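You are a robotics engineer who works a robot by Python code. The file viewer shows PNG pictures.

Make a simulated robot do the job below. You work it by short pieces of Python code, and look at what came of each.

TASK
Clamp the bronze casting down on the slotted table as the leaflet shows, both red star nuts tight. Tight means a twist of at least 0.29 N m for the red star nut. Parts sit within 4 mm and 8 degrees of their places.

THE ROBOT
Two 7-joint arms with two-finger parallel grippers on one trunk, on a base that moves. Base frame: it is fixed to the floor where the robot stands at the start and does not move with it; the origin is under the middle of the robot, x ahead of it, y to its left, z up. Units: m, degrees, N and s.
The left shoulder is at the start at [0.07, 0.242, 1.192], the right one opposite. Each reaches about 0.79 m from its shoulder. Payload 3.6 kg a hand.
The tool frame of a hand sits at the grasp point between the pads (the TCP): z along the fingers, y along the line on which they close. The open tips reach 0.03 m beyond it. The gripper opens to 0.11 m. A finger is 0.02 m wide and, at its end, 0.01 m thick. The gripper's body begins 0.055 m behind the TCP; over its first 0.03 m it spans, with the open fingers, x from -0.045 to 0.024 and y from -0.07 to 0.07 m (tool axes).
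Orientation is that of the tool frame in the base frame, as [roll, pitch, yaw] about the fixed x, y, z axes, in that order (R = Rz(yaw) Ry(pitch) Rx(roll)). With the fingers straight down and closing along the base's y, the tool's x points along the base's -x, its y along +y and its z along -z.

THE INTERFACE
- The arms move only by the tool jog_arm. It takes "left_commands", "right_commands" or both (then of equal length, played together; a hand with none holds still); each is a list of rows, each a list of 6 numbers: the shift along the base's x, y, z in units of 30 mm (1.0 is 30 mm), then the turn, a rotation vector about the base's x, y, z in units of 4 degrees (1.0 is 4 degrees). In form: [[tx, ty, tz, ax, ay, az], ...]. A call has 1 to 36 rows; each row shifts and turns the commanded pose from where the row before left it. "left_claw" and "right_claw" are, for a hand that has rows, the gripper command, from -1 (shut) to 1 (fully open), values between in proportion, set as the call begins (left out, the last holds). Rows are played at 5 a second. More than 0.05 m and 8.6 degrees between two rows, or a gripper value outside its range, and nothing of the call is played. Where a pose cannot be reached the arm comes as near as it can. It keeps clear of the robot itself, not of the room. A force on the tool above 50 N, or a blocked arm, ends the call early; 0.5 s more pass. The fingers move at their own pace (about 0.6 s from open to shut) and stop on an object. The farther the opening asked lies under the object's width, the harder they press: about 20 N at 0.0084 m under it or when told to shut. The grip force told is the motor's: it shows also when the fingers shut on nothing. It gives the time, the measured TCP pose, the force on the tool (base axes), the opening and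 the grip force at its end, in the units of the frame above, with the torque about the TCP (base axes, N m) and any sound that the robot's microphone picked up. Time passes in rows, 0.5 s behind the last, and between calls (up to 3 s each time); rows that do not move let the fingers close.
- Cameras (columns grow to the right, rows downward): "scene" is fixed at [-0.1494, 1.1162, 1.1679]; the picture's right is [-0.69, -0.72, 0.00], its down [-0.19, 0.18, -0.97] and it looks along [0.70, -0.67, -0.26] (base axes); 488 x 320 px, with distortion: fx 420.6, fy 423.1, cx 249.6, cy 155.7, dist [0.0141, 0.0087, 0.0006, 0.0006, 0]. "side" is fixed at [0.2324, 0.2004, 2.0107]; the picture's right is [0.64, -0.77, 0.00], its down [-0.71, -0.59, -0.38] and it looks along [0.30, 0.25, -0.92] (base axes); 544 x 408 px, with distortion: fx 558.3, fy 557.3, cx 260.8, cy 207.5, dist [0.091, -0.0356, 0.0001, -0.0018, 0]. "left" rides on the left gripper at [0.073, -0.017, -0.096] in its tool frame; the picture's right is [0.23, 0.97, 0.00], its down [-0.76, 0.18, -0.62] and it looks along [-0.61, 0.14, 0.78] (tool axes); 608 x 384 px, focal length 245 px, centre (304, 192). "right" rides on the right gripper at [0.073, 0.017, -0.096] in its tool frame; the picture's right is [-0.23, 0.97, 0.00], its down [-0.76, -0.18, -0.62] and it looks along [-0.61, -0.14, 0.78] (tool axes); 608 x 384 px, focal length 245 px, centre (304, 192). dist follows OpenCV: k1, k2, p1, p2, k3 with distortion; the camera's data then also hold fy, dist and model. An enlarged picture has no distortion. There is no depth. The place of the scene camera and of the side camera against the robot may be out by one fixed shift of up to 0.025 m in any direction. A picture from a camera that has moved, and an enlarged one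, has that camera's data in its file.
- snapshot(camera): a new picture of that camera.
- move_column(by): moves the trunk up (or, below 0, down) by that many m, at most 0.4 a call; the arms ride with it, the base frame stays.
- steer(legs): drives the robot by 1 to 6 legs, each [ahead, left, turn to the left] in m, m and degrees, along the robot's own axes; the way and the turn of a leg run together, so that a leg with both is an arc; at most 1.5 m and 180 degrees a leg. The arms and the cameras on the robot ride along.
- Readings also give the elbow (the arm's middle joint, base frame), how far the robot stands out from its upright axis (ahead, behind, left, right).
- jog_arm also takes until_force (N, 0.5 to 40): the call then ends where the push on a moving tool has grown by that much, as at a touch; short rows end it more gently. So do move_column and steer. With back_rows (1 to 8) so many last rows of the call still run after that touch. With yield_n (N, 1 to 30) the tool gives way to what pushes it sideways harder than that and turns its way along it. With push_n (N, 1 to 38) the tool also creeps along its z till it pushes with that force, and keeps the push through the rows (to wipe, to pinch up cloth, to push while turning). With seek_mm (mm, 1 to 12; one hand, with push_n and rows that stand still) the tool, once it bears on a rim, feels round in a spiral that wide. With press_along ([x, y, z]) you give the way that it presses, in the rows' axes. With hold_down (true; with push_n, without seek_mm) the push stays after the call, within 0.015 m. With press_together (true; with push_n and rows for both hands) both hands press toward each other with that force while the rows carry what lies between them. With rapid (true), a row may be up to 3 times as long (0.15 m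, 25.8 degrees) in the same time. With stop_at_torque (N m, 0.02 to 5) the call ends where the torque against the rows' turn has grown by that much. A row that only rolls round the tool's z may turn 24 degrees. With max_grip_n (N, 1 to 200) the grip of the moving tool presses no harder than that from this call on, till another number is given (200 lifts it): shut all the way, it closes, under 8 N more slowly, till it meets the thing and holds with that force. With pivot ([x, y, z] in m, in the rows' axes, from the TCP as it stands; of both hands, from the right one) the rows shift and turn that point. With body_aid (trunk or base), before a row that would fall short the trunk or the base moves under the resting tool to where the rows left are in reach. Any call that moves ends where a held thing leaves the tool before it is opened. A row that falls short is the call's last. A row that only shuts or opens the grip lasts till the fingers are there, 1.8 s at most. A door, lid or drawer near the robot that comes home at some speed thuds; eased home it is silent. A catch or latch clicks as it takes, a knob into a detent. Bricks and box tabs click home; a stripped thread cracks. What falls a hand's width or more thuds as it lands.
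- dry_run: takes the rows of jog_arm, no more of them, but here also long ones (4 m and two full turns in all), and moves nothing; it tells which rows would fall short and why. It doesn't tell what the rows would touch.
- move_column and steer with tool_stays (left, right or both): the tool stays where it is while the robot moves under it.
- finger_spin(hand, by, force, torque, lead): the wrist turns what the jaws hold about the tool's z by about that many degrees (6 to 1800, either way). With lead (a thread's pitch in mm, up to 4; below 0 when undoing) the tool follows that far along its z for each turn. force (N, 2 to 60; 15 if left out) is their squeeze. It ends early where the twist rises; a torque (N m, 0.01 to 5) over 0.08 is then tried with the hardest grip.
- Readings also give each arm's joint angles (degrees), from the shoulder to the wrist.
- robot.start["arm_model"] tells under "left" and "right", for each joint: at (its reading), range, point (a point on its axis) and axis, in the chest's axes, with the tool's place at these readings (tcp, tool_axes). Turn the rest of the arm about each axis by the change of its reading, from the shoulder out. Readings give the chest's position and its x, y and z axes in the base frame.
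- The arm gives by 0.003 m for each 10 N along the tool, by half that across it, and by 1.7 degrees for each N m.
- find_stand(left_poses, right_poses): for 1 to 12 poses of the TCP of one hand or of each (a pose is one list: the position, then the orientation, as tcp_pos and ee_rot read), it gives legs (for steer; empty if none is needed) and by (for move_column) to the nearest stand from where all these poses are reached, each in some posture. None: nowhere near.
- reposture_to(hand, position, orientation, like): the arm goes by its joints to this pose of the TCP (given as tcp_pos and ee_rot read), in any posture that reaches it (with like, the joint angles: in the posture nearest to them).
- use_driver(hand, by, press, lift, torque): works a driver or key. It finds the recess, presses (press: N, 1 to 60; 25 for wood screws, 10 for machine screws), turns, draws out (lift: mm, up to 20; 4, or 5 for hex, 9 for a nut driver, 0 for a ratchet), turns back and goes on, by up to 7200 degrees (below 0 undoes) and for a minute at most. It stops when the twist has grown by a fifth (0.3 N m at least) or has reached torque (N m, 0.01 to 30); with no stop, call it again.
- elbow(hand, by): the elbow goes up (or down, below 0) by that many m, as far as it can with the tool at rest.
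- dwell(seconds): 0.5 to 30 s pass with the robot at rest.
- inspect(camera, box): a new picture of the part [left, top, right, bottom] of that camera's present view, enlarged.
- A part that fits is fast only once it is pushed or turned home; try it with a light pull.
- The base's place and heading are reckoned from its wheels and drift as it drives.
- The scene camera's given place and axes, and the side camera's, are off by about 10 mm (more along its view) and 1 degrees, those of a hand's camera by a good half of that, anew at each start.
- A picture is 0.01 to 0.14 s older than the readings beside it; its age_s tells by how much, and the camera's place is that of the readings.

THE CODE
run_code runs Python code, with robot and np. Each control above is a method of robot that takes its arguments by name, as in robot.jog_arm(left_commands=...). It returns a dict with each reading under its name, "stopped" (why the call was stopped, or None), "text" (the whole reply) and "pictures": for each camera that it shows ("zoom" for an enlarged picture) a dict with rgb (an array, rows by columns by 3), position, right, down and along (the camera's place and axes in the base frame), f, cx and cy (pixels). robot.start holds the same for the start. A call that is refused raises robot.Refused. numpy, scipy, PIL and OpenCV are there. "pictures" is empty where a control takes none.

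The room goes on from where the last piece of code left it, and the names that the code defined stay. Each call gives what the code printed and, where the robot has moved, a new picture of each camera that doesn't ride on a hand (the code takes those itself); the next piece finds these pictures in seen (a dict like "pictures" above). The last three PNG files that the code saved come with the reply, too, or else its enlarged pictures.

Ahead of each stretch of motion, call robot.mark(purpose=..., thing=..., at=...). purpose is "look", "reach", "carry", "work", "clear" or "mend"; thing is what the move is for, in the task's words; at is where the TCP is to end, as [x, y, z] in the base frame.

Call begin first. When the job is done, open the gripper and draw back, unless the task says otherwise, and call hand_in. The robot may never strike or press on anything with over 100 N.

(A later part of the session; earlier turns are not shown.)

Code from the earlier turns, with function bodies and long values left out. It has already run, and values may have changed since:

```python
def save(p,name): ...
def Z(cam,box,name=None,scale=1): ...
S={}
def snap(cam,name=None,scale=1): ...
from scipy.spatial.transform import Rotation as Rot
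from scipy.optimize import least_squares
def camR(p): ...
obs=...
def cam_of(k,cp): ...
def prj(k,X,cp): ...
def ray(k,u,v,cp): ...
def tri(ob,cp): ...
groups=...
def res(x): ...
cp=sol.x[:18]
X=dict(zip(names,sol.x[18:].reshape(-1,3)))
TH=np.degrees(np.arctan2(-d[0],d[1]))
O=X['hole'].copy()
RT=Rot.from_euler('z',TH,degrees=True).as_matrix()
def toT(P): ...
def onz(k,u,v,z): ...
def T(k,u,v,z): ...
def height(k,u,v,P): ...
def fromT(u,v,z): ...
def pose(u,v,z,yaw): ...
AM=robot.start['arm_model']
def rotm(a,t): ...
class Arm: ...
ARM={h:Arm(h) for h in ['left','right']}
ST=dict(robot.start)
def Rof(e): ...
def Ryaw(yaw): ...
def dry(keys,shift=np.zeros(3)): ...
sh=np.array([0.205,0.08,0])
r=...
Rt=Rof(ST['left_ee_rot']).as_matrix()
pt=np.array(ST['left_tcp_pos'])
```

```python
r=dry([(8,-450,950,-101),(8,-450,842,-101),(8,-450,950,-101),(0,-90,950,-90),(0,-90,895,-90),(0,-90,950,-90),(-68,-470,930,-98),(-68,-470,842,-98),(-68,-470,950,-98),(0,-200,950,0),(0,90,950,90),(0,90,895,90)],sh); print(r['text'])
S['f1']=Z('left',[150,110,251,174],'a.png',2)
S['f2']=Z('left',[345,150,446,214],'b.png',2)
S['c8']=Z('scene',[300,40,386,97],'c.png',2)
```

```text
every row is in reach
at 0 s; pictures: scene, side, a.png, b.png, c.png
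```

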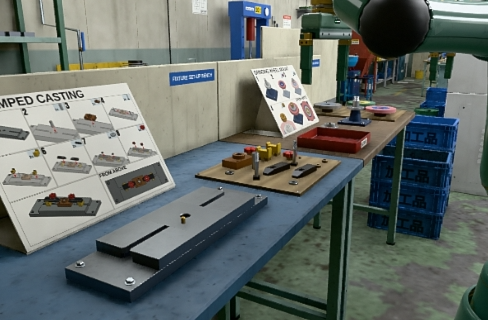

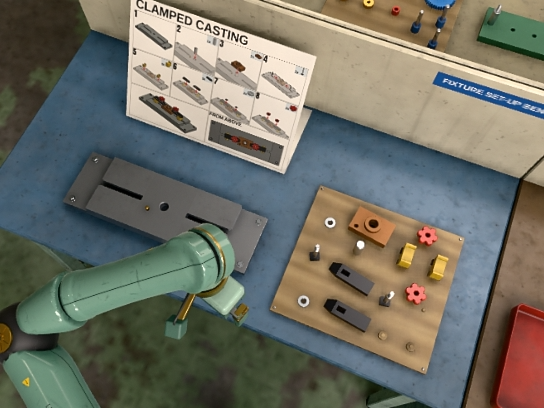

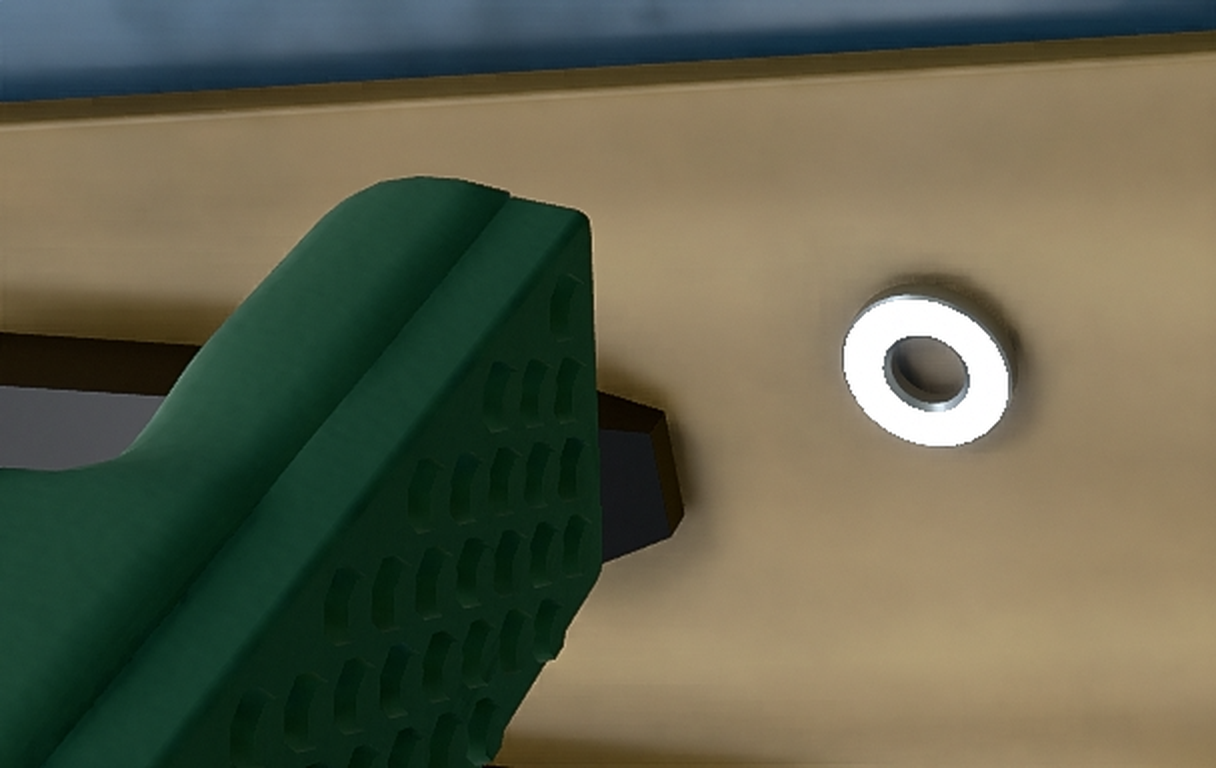

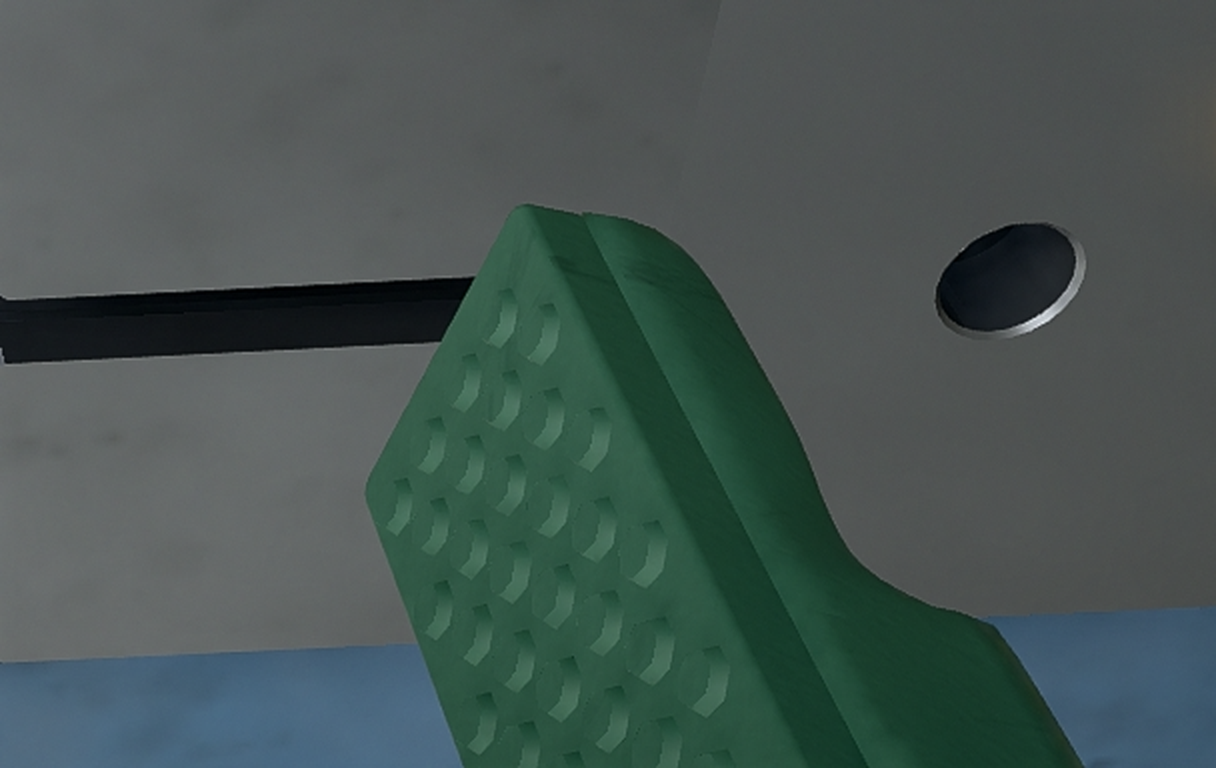

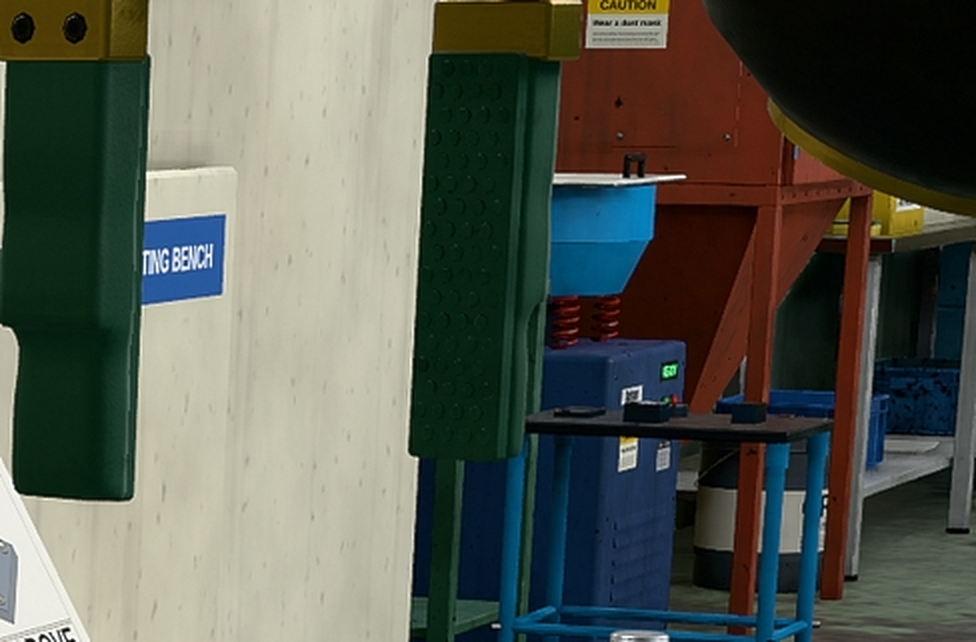

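```python
POSE={k:(np.array(ST['left_tcp_pos']),Rof(ST['left_ee_rot'])) for k in S}
def upd(r,show=True):
    for k,v in r.items():
        if k not in('pictures',): ST[k]=v
    if show:
        extra={k:v for k,v in r.items() if k not in robot.start}
        print('t',r.get('time'),'stop:',r.get('stopped'),'| T',np.round(toT(ST['left_tcp_pos'])*1000,1),'rot',np.round((Rot.from_matrix(RT.T)*Rof(ST['left_ee_rot'])*Rof([180,0,180]).inv()).as_euler('zyx',degrees=True),2),'F',ST['left_ft_force'],'M',ST['left_wrist_torque'],'gap',ST['left_finger_gap'],'g',ST['left_grasp_force'],'q',ST['left_joint angles'],extra)
    return r
robot.mark(purpose='reach',thing='locating pin',at=[float(x) for x in np.array(ST['left_tcp_pos'])+sh])
r=upd(robot.steer(legs=[[0.205,0.08,0]])); print(r['text'])
def ZZ(key,cam,box,name=None):
    S[key]=Z(cam,box,name,2); POSE[key]=(np.array(ST['left_tcp_pos']),Rof(ST['left_ee_rot'])); return S[key]
def SN(key,name=None):
    S[key]=snap('left',name,2); POSE[key]=(np.array(ST['left_tcp_pos']),Rof(ST['left_ee_rot'])); return S[key]
SN('l10','a.png');
```

```text
t 2.8 stop: None | T [  18.3 -209.  1117.7] rot [-16.74   0.03  -0.1 ] F [0.6, -0.4, 0.1] M [0.0, -0.01, 0.02] gap 0.1101 g 0.1 q [84.4, 81.0, -51.4, 120.1, 161.4, -147.9, 100.8] {}
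time: 2.8
left_tcp_pos: [0.5648, 0.4743, 1.1177]
left_ee_rot: [-179.9, 0.0, -179.9]
left_ft_force: [0.6, -0.4, 0.1]
left_wrist_torque: [0.0, -0.01, 0.02]
left_finger_gap: 0.1101
left_grasp_force: 0.1
left_joint angles: [84.4, 81.0, -51.4, 120.1, 161.4, -147.9, 100.8]
left_elbow: [0.3461, 0.6226, 1.1938]
right_tcp_pos: [0.6158, -0.2514, 1.0805]
right_ee_rot: [-180.0, -0.1, 179.9]
right_ft_force: [-0.6, 0.7, -0.4]
right_wrist_torque: [-0.01, -0.02, 0.02]
right_finger_gap: 0.1099
right_grasp_force: 0.0
right_joint angles: [122.3, 68.7, -103.4, 116.8, -116.7, 115.8, -171.0]
right_elbow: [0.4022, -0.4419, 1.245]
trunk travel left (down, up): [-0.308, 0.455]
robot x, y, heading: [0.2028, 0.0806, -0.2]
stands out: [0.469, 0.325, 0.616, 0.591]
chest position: [0.2517, 0.0783, 1.1946]
chest axes: [[0.99, -0.0003, -0.1409], [0.0002, 1.0, -0.0005], [0.1409, 0.0004, 0.99]]
at 3 s; pictures: scene, side, a.png
```

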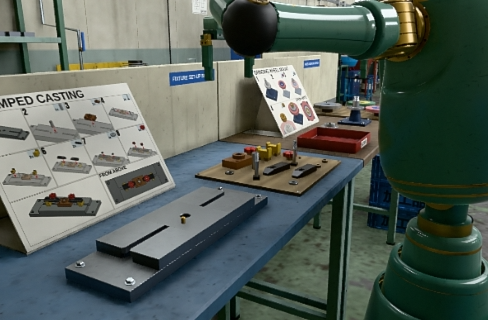

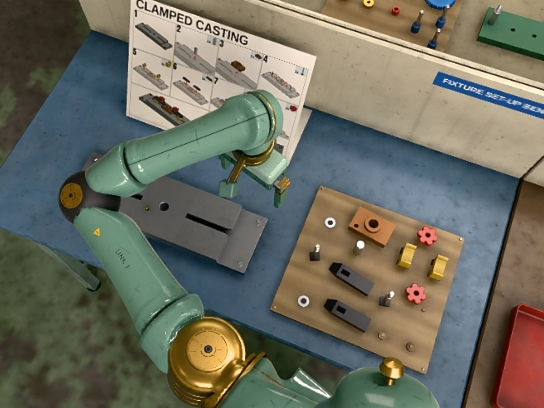

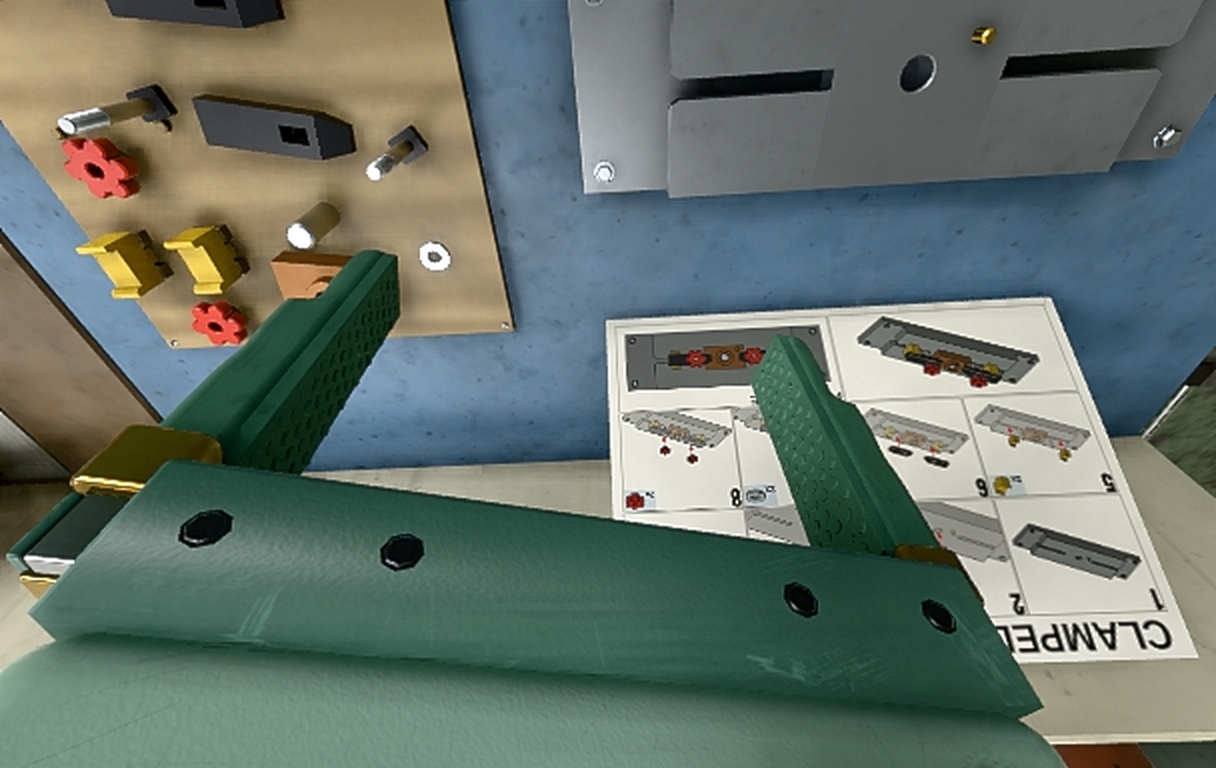

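```python
ZZ('l11','left',[15,30,145,180],'a.png');ZZ('l12','left',[110,35,280,175],'b.png');ZZ('l13','left',[280,0,520,120],'c.png');
```

```text
at 3 s; pictures: a.png, b.png, c.png
```

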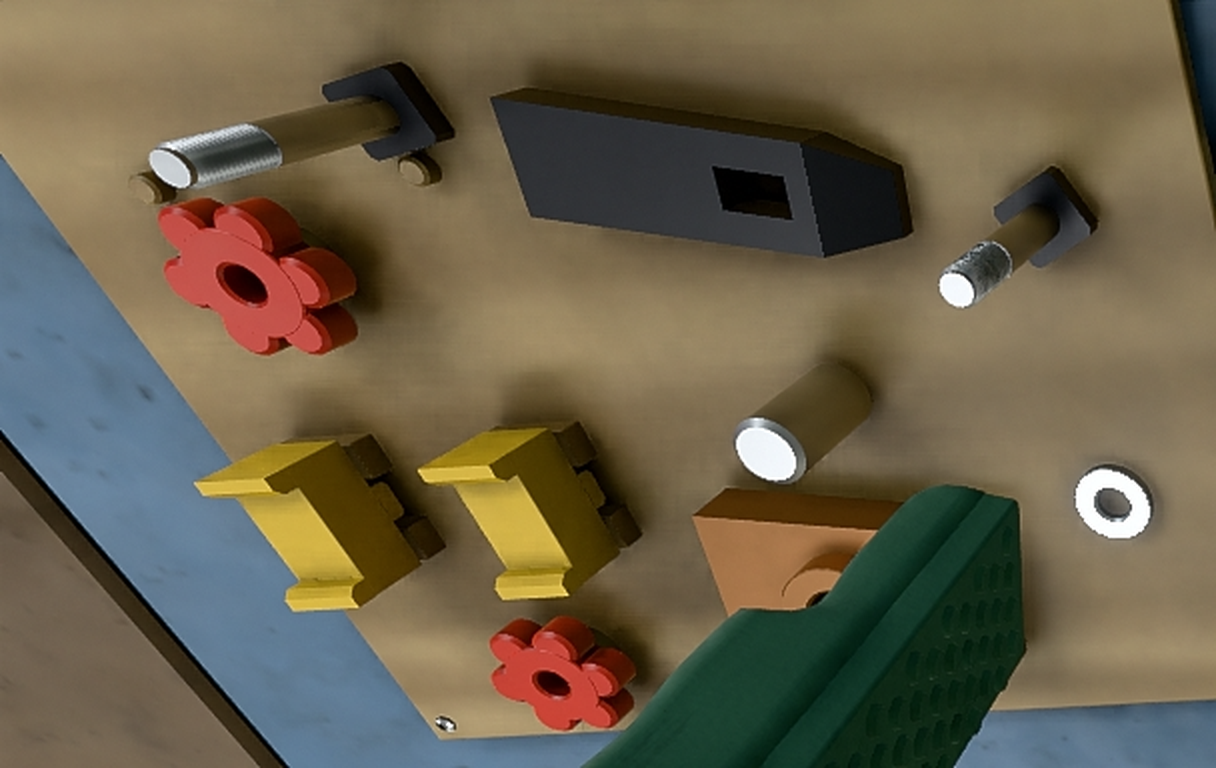

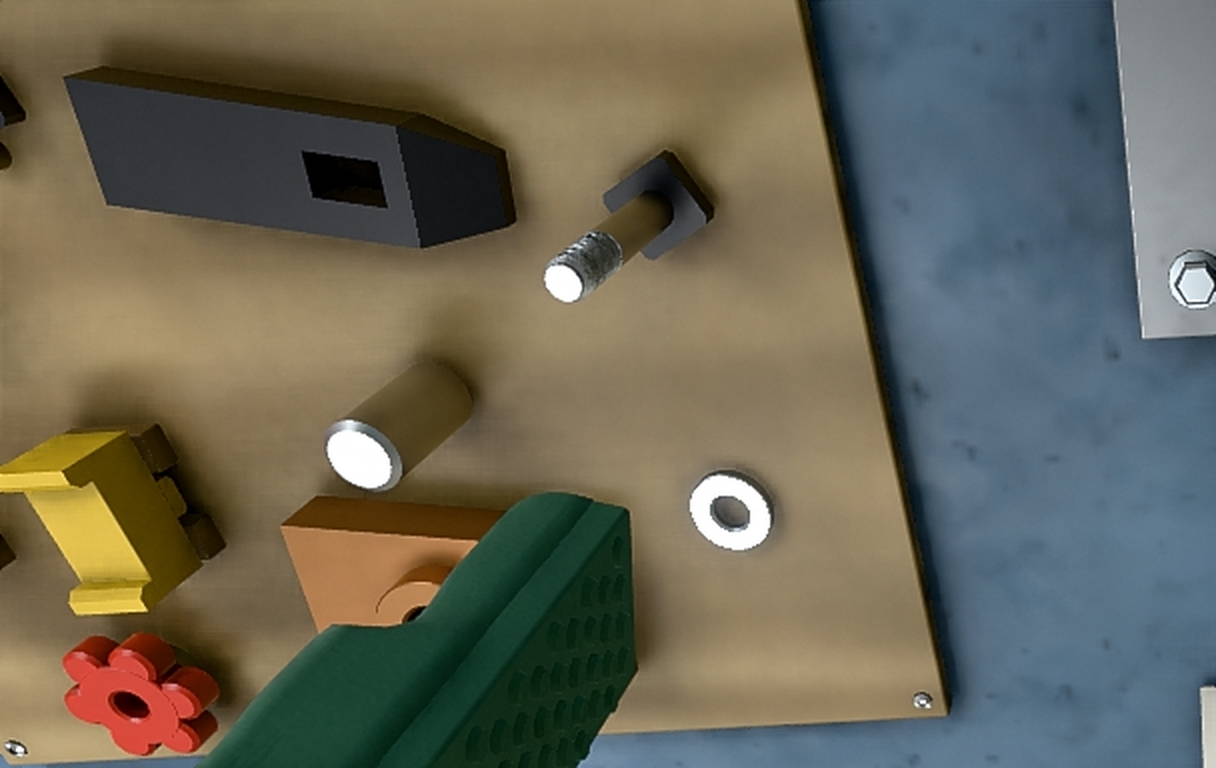

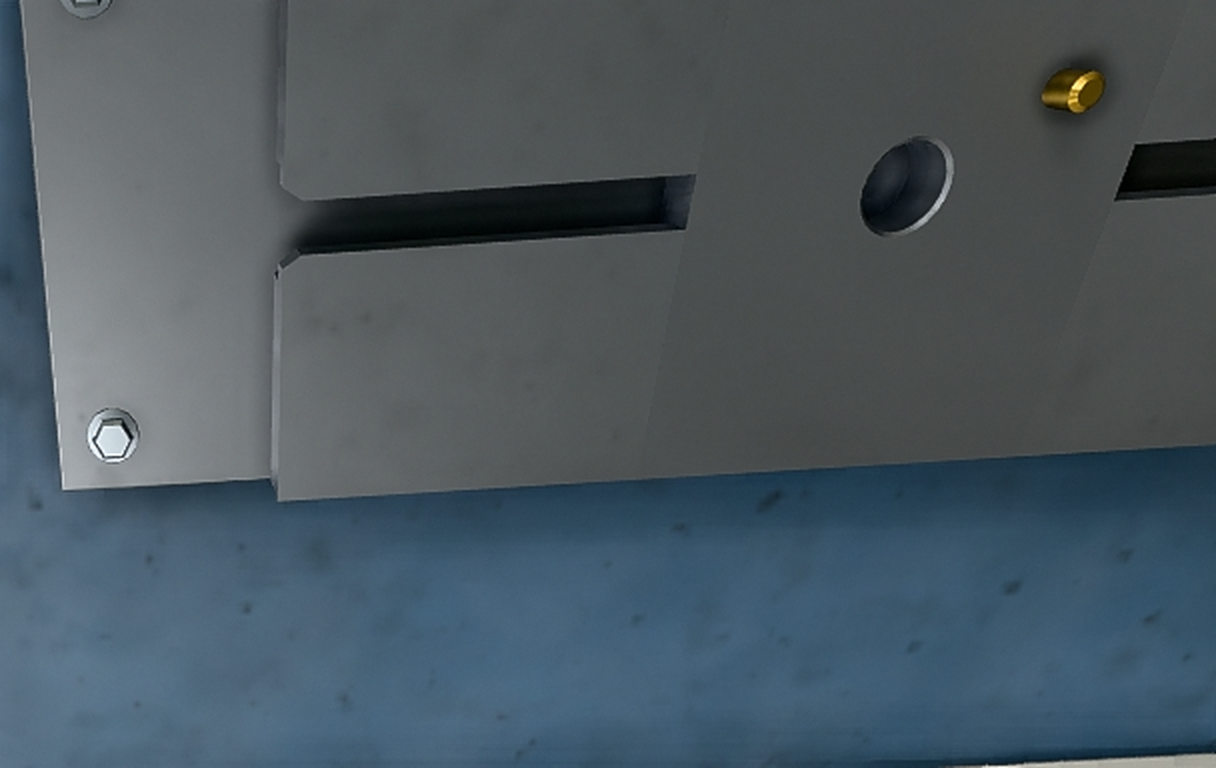

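```python
for k in ['l1','l11']:
    p,R=POSE[k]; print(R.inv().apply(S[k]['position']-p), (R.inv().as_matrix()@camR(S[k])).round(4).tolist(), S[k]['position'],S[k]['right'],S[k]['along'])
az=np.arctan2(0.2279,0.9737); el=np.arccos(0.7825)
_r=np.array([np.sin(az),np.cos(az),0]); _a=np.array([-np.sin(el)*np.cos(az),np.sin(el)*np.sin(az),np.cos(el)]); RM=np.array([_r,np.cross(_a,_r),_a]).T
PM=np.array([0.0730,-0.0170,-0.0960]); print(RM)
def toolpose(p):
    R=camR(p)@RM.T; return np.array(p['position'])-R@PM,R
def add(k,**kw):
    for n,(u,v) in kw.items():
        obs.setdefault(n,[]); obs[n]=[o for o in obs[n] if o[0]!=k]+[(k,u,v)]
add('l11',B2=(171,168),N1=(242,283),N2=(551,682),pin=(766,453),B1=(957,289),W2=(1112,503),S2tn=(491,98),S2tf=(531,217),S2kn=(802,143),S2kf=(824,257),cRn=(693,517),H2nr=(194,483),H2nl=(266,477),H2fl=(358,608),H1nr=(417,470),H1nl=(489,465),H1fl=(568,596))
add('l12',pin=(360,459),B1=(563,283),W2=(730,512),S2tn=(64,77),S2tf=(107,205),S2kn=(397,126),S2kf=(421,248),cRn=(281,526),bRf=(1143,338))
add('l13',bRf=(63,490),tRf=(278,501),sRn=(696,174),sRf=(686,230),hole=(907.5,186),sLn=(1135,144),sLf=(1114,201),brass=(1090,90))
FING=[('f1',590,212,1,-1,0.11),('f1',603,572,-1,-1,0.11),('f2',520,200,1,1,0.11),('f2',362,491,-1,1,0.11)]
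FING_EXT=[('c8',408,456,-1,-1,0.11,'l1'),('c8',503,461,1,-1,0.11,'l1')]
def pid(k): return tuple(np.round(S[k]['position'],4))
CAL=dict(s=cp[0:6].copy(),c=cp[6:12].copy(),m=np.zeros(6),pe={},fw=np.zeros(2))
def camof(k,C=None):
    C=C or CAL; p=S[k]
    if 'R' not in p: p['R']=camR(p)
    if k[0] in 'sc':
        d=C[k[0]]; return p['position']+d[:3],Rot.from_rotvec(d[3:]).as_matrix()@p['R'],p
    t,R=toolof(k,C); m=C['m']
    return t+R@(PM+m[:3]),R@Rot.from_rotvec(m[3:]).as_matrix()@RM,p
def toolof(k,C=None):
    C=C or CAL; p=S[k]
    if 'tp' not in p: p['tp']=toolpose(p)
    t,R=p['tp']; e=C['pe'].get(pid(k))
    if e is not None: t=t+e[:3]; R=Rot.from_rotvec(e[3:]).as_matrix()@R
    return t,R
def prj(k,Xp,cam=None):
    c,R,p=cam or camof(k); q=(np.asarray(Xp)-c)@R; return 2*np.stack([p['f']*q[...,0]/q[...,2]+p['cx'],p['f']*q[...,1]/q[...,2]+p['cy']],-1)
def ray(k,u,v,_=None):
    c,R,p=camof(k); d=R@np.array([(u/2-p['cx'])/p['f'],(v/2-p['cy'])/p['f'],1]); return c,d/np.linalg.norm(d)
groups.append(['H1nl','H1nr','H1fl','H2nl','H2nr','H2fl'])
DIST=[('bLn','bRn',0.45),('bLf','bRf',0.45),('tLn','tRn',0.32),('tLf','tRf',0.32)]
P0=pid('l1')
def bundle(verbose=True):
    global CAL,X,TH,O,RT
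    names=[n for n in obs if len(obs[n])>1]
    for n in names:
        if n not in X: X[n]=tri(obs[n],None)
    keys=sorted({o[0] for n in names for o in obs[n]}|{f[0] for f in FING+FING_EXT})
    pids=sorted({pid(k) for k in keys if k[0] in 'lf'})
    def unpack(x):
        C=dict(s=x[:6],c=x[6:12],m=x[12:18],fw=x[18:20],pe={q:x[20+6*i:26+6*i] for i,q in enumerate(pids)}); return C,x[20+6*len(pids):].reshape(-1,3)
    byk={k:([i for i,n in enumerate(names) for o in obs[n] if o[0]==k],np.array([o[1:] for n in names for o in obs[n] if o[0]==k])) for k in keys}
    gi=[[names.index(n) for n in g] for g in groups]
    def res(x):
        C,XX=unpack(x); cm={k:camof(k,C) for k in keys}; r=[]
        for k in keys:
            if len(byk[k][0]): r.append(((prj(k,XX[byk[k][0]],cm[k])-byk[k][1])/1.2).ravel())
        for f in FING+FING_EXT:
            k,u,v,sx,sy,g=f[:6]; t,R=toolof(f[6] if len(f)>6 else k,C)
            r.append((prj(k,t+R@np.array([sx*(0.01+C['fw'][0]),sy*(g/2+C['fw'][1]),0.03]),cm[k])-[u,v])/3)
        for c in 'sc': r+= [C[c][:3]/0.015,C[c][3:]/0.012]
        r+=[C['m'][:3]/0.005,C['m'][3:]/0.008,C['fw']/0.0005]
        for q in pids:
            e=C['pe'][q]; r.append(e/([0.005,0.005,0.0005,0.001,0.001,0.008] if q==P0 else [0.0003]*3+[0.001]*3))
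        for g in gi: r.append((XX[g,2]-XX[g,2].mean())/0.0002)
        r.append([(np.linalg.norm(XX[names.index(a)]-XX[names.index(b)])-L+0.0002)/0.0004 for a,b,L in DIST])
        return np.concatenate(r)
    x0=np.concatenate([CAL['s'],CAL['c'],CAL['m'],CAL['fw']]+[CAL['pe'].get(q,np.zeros(6)) for q in pids]+[X[n] for n in names])
    sol=least_squares(res,x0,loss='soft_l1',f_scale=2,x_scale=0.001,max_nfev=40)
    CAL,XX=unpack(sol.x); X.update(zip(names,XX))
    cov=np.sqrt(np.diag(np.linalg.pinv(sol.jac.T@sol.jac)))
    d=(X['bLn']-X['bRn']+X['bLf']-X['bRf']+X['tLn']-X['tRn']+X['tLf']-X['tRf']); TH=np.degrees(np.arctan2(-d[0],d[1]))
    O=X['hole'].copy(); O[2]=0; RT=Rot.from_euler('z',TH,degrees=True).as_matrix()
    print('cost',sol.cost,len(sol.fun),'mount',CAL['m'],'+-',cov[12:18],'fw',CAL['fw'],'TH',TH,'hole',X['hole'])
    for q in pids: print(np.array(q),CAL['pe'][q]*1000)
    for n in names:
        e=[(k,np.round(prj(k,X[n])-[u,v],1).tolist()) for k,u,v in obs[n] if np.linalg.norm(prj(k,X[n])-[u,v])>3]
        if verbose or e: print(n,np.round(toT(X[n])*1000,1),e)
bundle()
```

```text
[ 0.073  -0.0163 -0.0957] [[0.2245, -0.7638, -0.6051], [0.9745, 0.1743, 0.1416], [-0.0027, -0.6215, 0.7834]] [0.29   0.3805 1.214 ] [-0.2279  0.9737  0.0006] [ 0.606   0.1423 -0.7826]
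[ 0.0736 -0.0158 -0.0959] [[0.2235, -0.7633, -0.6061], [0.9747, 0.174, 0.1403], [-0.0016, -0.6221, 0.7829]] [0.4912 0.4585 1.2136] [-0.2252  0.9743 -0.    ] [ 0.6059  0.1399 -0.7831]
[[ 0.2279 -0.7619 -0.6063]
 [ 0.9737  0.1783  0.1419]
 [ 0.     -0.6227  0.7825]]
cost 48.34403442072373 370 mount [ 0.0051  0.0032 -0.0003 -0.0064 -0.007  -0.0021] +- [0.0004 0.0003 0.0007 0.0013 0.0018 0.0017] fw [-0.0002  0.0008] TH 16.503173363151305 hole [0.4821 0.6703 0.8384]
[0.29   0.3805 1.214 ] [-3.179  -1.9957  0.394   0.0169 -0.4423 -1.8384]
[0.4912 0.4585 1.2136] [ 0.0098  0.0046 -0.1329  0.0534  0.3711  0.1935]
bLn [-69.7 224.6 818.1] []
bLf [ 69.5 224.8 818.1] []
bRn [ -69.9 -225.   818.1] []
bRf [  69.6 -224.8  818.1] []
tLn [-69.8 159.8 838.4] []
tLf [ 70.  160.1 838.4] []
tRn [ -69.9 -160.1  838.3] []
tRf [  70.2 -160.   838.3] []
hole [  0.    0.  838.4] []
sLn [ -5.7  54.9 838.3] []
sLf [  6.5  55.  838.4] []
sRn [ -5.9 -55.1 838.4] []
sRf [  6.4 -54.9 838.4] []
brass [-19.2  30.9 850.1] []
W1 [ -76.  -367.5  812.8] []
W2 [ 117.  -359.9  812.8] []
B1 [  28.  -354.5  884.1] []
B2 [  -9.8 -529.   884.2] []
pin [  76.1 -438.4  857.8] []
cLn [ 118.6 -401.6  830.1] []
cLf [ 174.  -409.8  830.1] []
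cRn [ 105.5 -490.3  830.1] []
cRf [ 160.6 -498.6  830.2] []
boss [ 139.8 -450.3  841.3] []
chole [ 125.4 -416.5  830. ] []
scLn [-112.2 -313.6  809.2] []
N1 [  27.4 -583.1  832. ] []
N2 [ 163.8 -569.7  831.9] []
S2tn [ -13.  -490.1  824.2] []
S2tf [  16.3 -496.1  824.2] []
S1tn [ -89.1 -508.9  824.2] []
S1tf [ -59.6 -513.2  824.2] []
S1kn [ -78.  -429.9  824.2] []
S1kf [ -48.8 -434.   824.3] []
S2kn [   2.9 -411.5  824.2] []
S2kf [  32.  -417.6  824.2] []
H1nl [  78.2 -530.3  848. ] []
H1nr [  78.4 -552.4  848.2] []
H1fl [ 122.1 -530.   848.2] []
H2nl [  78.2 -600.4  847.9] []
H2nr [  78.2 -622.5  848.2] []
H2fl [ 122.2 -600.4  848.2] []
H1b [  78.3 -530.3  818. ] []
H2b [  78.1 -600.7  818. ] []
at 3 s; pictures: none, as the robot has not moved
```

```python
LOG=[]
def cur():
    p=robot.snapshot(camera='left')['pictures']['left']; t,R=toolpose(p); return t,Rot.from_matrix(R)
def yawT(R): return (Rot.from_matrix(RT.T)*R*Rof([180,0,180]).inv()).as_euler('zyx',degrees=True)
def where():
    t,R=cur(); LOG.append((t,R,np.array(ST['left_tcp_pos']),Rof(ST['left_ee_rot'])))
    print('  cam-derived T',np.round(toT(t)*1000,2),np.round(yawT(R),2)); return np.r_[toT(t)*1000,yawT(R)[0]]
def claw(g): return float(np.clip(2*g/110-1,-1,1))
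def mkrows(wps,vmax=42,rmax=7.8,rad=40,start=None,ramp=3,nmin=2):
    t0,R0=start or cur(); y0=yawT(R0)[0]
    tilt=(R0*Ryaw(y0).inv()).as_rotvec()
    W=[np.r_[toT(t0)*1000,y0]]+[np.array(w,float) for w in wps]
    pts=[W[0]]
    for i in range(1,len(W)-1):
        a,b,c=W[i-1],W[i],W[i+1]; la=np.linalg.norm((b-a)[:3]); lc=np.linalg.norm((c-b)[:3])
        r=rad[i-1] if hasattr(rad,'__len__') else rad
        p1=b+(a-b)*min(r/la,1.0 if i==1 else 0.5); p2=b+(c-b)*min(r/lc,1.0 if i==len(W)-2 else 0.5)
        for s in np.linspace(0,1,12): pts.append((1-s)**2*p1+2*s*(1-s)*b+s*s*p2)
    pts.append(W[-1]); pts=np.array(pts); d=np.diff(pts,axis=0)
    cost=np.maximum(np.linalg.norm(d[:,:3],axis=1)/vmax,np.abs(d[:,3])/rmax)+1e-9; L=np.r_[0,np.cumsum(cost)]
    n=nmin
    while True:
        i=np.arange(n)+0.5; w=np.minimum(1,np.minimum(i,n-i)/ramp) if ramp else np.ones(n)
        if w.sum()>=L[-1]: break
        n+=1
    s=np.cumsum(w)/w.sum()*L[-1]; Q=np.array([np.interp(s,L,pts[:,j]) for j in range(4)]).T
    rows=[]; p,R=t0,R0
    for q,f in zip(Q,s/L[-1]):
        p2=fromT(*q[:3]); R2=Rot.from_rotvec(tilt*(1-f))*Ryaw(q[3])
        rows.append([float(x) for x in np.r_[(p2-p)/0.03,(R2*R.inv()).as_rotvec(degrees=True)/4]]); p,R=p2,R2
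    return rows
def go(wps,g=None,check=True,opts={},**kw):
    rows=mkrows(wps,**kw); assert len(rows)<=36,len(rows)
    if check:
        d=robot.dry_run(left_commands=rows)
        if 'every row is in reach' not in d['text']: raise RuntimeError(d['text'])
    a=dict(left_commands=rows,**opts)
    if g is not None: a['left_claw']=claw(g)
    r=robot.jog_arm(**a); print(len(rows),'rows',end=' '); upd(r); r['at']=where(); return r
def mark(purpose,thing,w): robot.mark(purpose=purpose,thing=thing,at=[round(float(x),4) for x in fromT(*w[:3])])
def around(key,Pw,name=None,cam='left',w=102):
    if cam=='left':
        SN('ltmp'); uv=prj('ltmp',Pw)/2; W_,H_=608,384
    else:
        k=cam[0] if cam=='side' else 'c'; S[k+'tmp']=dict(robot.start['pictures'][cam]); uv=prj(k+'tmp',Pw)/2; H_,W_=S[k+'tmp']['rgb'].shape[:2]
    h=w*H_/W_; x0=np.clip(uv[0]-w/2,0,W_-w); y0=np.clip(uv[1]-h/2,0,H_-h)
    return ZZ(key,cam,[x0,y0,x0+w,y0+h],name)
def pred(k):
    H_,W_=S[k]['rgb'].shape[:2]; print(k,{n:tuple(np.round(prj(k,P),1).tolist()) for n,P in X.items() if 0<prj(k,P)[0]<2*W_ and 0<prj(k,P)[1]<2*H_})
mark('reach','locating pin',(76,-438,866))
r=go([(76,-438.4,990,0),(76,-438.4,915,0)],g=46,rad=60)
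print(r['pictures'].keys())
SN('l20','a.png'); around('l21',X['pin'],'b.png',w=130); around('l22',X['boss'],'c.png',w=200); pred('l20');pred('l21');pred('l22')
```

```text
11 rows t 5.4 stop: None | T [  74.7 -439.4  914.5] rot [-0.  0. -0.] F [0.0, 0.4, -0.3] M [0.0, 0.0, -0.06] gap 0.0459 g 0.1 q [65.0, 38.1, -61.7, 103.1, 110.9, -126.4, 117.5] {"left joints allow a turn about the tool's z of": [300.0, -60.0]}
  cam-derived T [  74.37 -438.21  913.81] [-0.02 -0.06  0.11]
dict_keys([])
l20 {'bRf': (1045.6, 328.5), 'tRf': (1196.2, 381.2), 'W2': (731.9, 349.8), 'B1': (931.9, 241.5), 'pin': (591.0, 288.0), 'cLn': (652.2, 357.6), 'cLf': (606.6, 438.8), 'cRn': (453.3, 292.8), 'cRf': (431.2, 390.2), 'boss': (535.9, 389.9), 'chole': (616.5, 363.3), 'N2': (269.7, 371.0), 'S2tf': (449.1, 25.6), 'S2kn': (725.2, 50.3), 'S2kf': (677.5, 143.4), 'H1nl': (321.6, 223.6), 'H1nr': (250.0, 209.2), 'H1fl': (336.6, 331.9), 'H2nl': (84.5, 173.5), 'H2nr': (2.2, 156.7), 'H2fl': (134.6, 295.6), 'H1b': (356.5, 194.3), 'H2b': (151.8, 148.6)}
l21 {'pin': (612.6, 388.8), 'cLn': (895.6, 710.6), 'chole': (730.7, 737.0)}
l22 {'W2': (1206.4, 265.5), 'pin': (780.4, 78.7), 'cLn': (965.4, 288.9), 'cLf': (827.4, 534.6), 'cRn': (364.0, 92.9), 'cRf': (297.1, 387.4), 'boss': (613.8, 386.6), 'chole': (857.6, 306.2), 'H1fl': (11.1, 211.2)}
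at 5 s; pictures: scene, side, a.png, b.png, c.png
```

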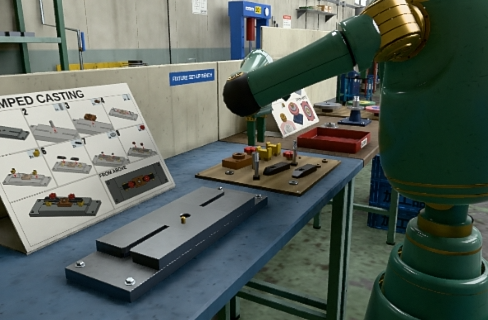

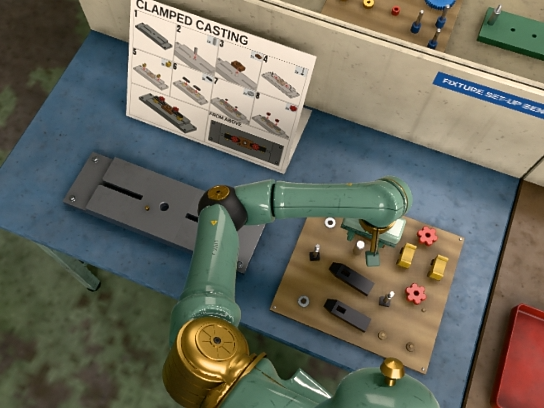

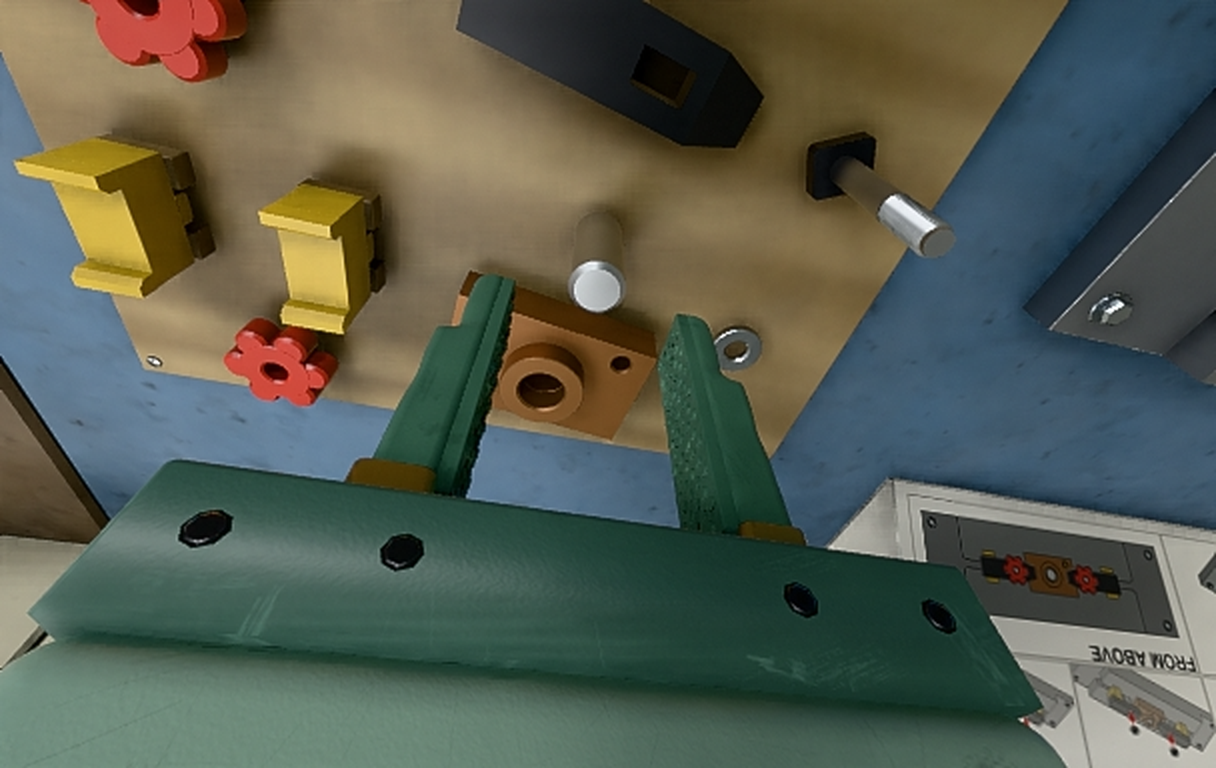

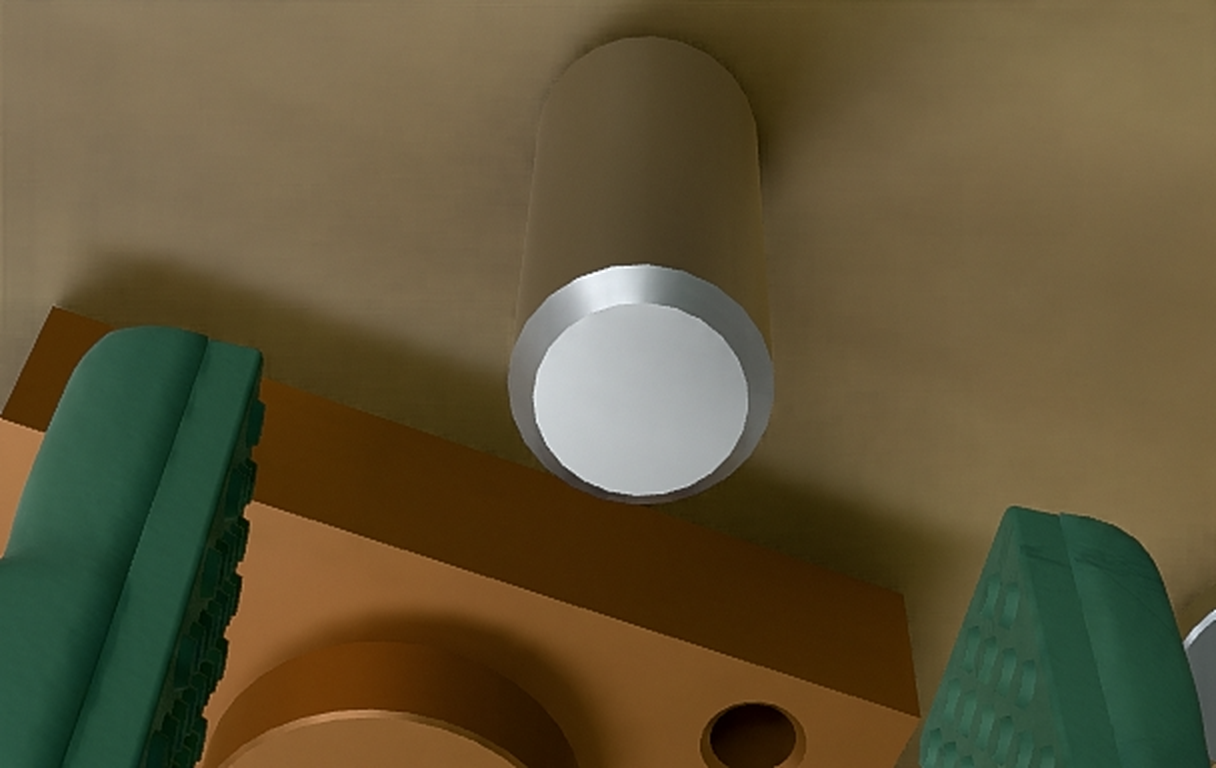

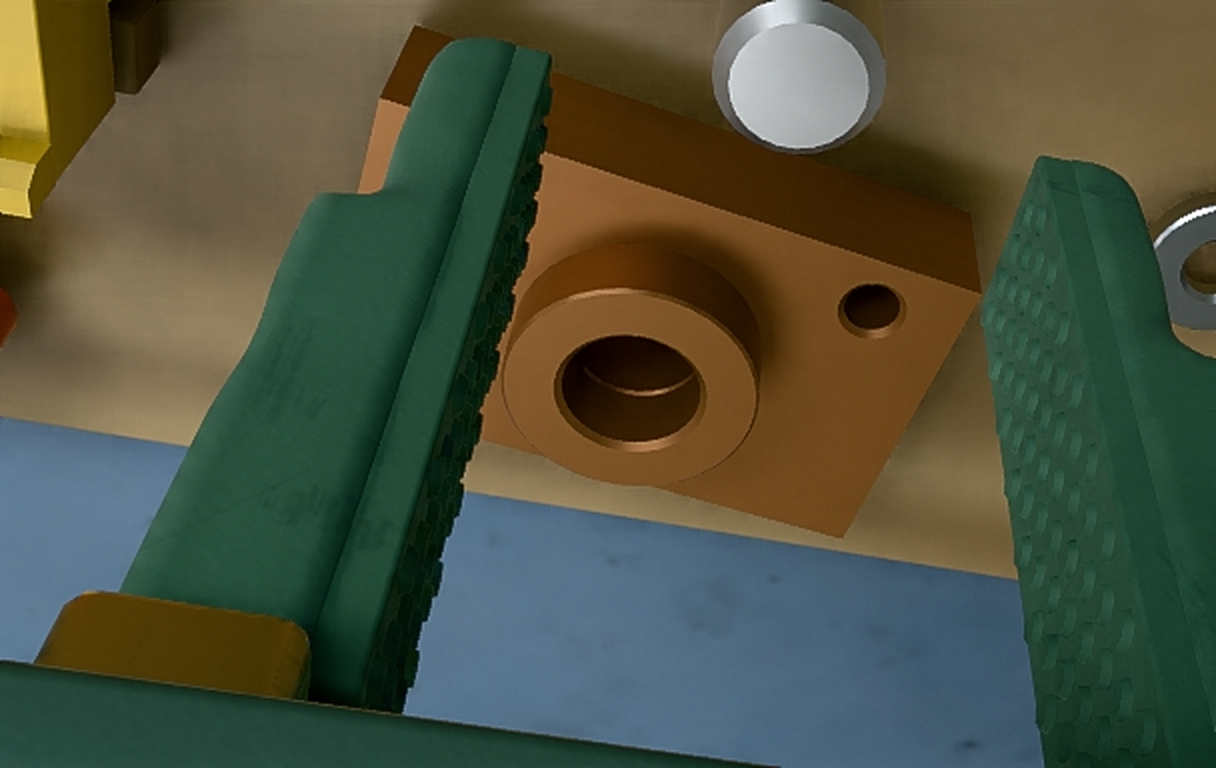

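```python
add('l21',pin=(641,399),cLn=(920,717))
add('l22',pin=(798,86),cLn=(981,293),cLf=(843,538),cRn=(380,97),boss=(630,393),chole=(872,310))
FING+=[('l21',263,350,1,-1,0.046),('l21',1010,504,1,1,0.046),('l22',979,318,-1,1,0.046)]
ZZ('l23','left',[0,60,230,205],'a.png'); ZZ('l24','left',[300,15,490,135],'b.png'); ZZ('l25','left',[350,100,608,220],'c.png')
for k in ['l23','l24','l25']: pred(k)
```

```text
l23 {'cRn': (1198.3, 457.4), 'cRf': (1139.8, 714.9), 'N2': (712.8, 664.2), 'H1nl': (850.1, 274.7), 'H1nr': (660.8, 236.7), 'H1fl': (889.7, 560.8), 'H2nl': (223.3, 142.1), 'H2nr': (5.9, 97.6), 'H2fl': (355.8, 464.9), 'H1b': (942.4, 197.2), 'H2b': (401.2, 76.2)}
l24 {'B1': (1062.0, 676.8), 'S2kn': (400.7, 64.8), 'S2kf': (247.9, 362.7)}
l25 {'bRf': (814.5, 404.1), 'tRf': (1169.2, 528.3), 'W2': (75.2, 454.3), 'B1': (546.4, 199.0)}
at 5 s; pictures: a.png, b.png, c.png
```

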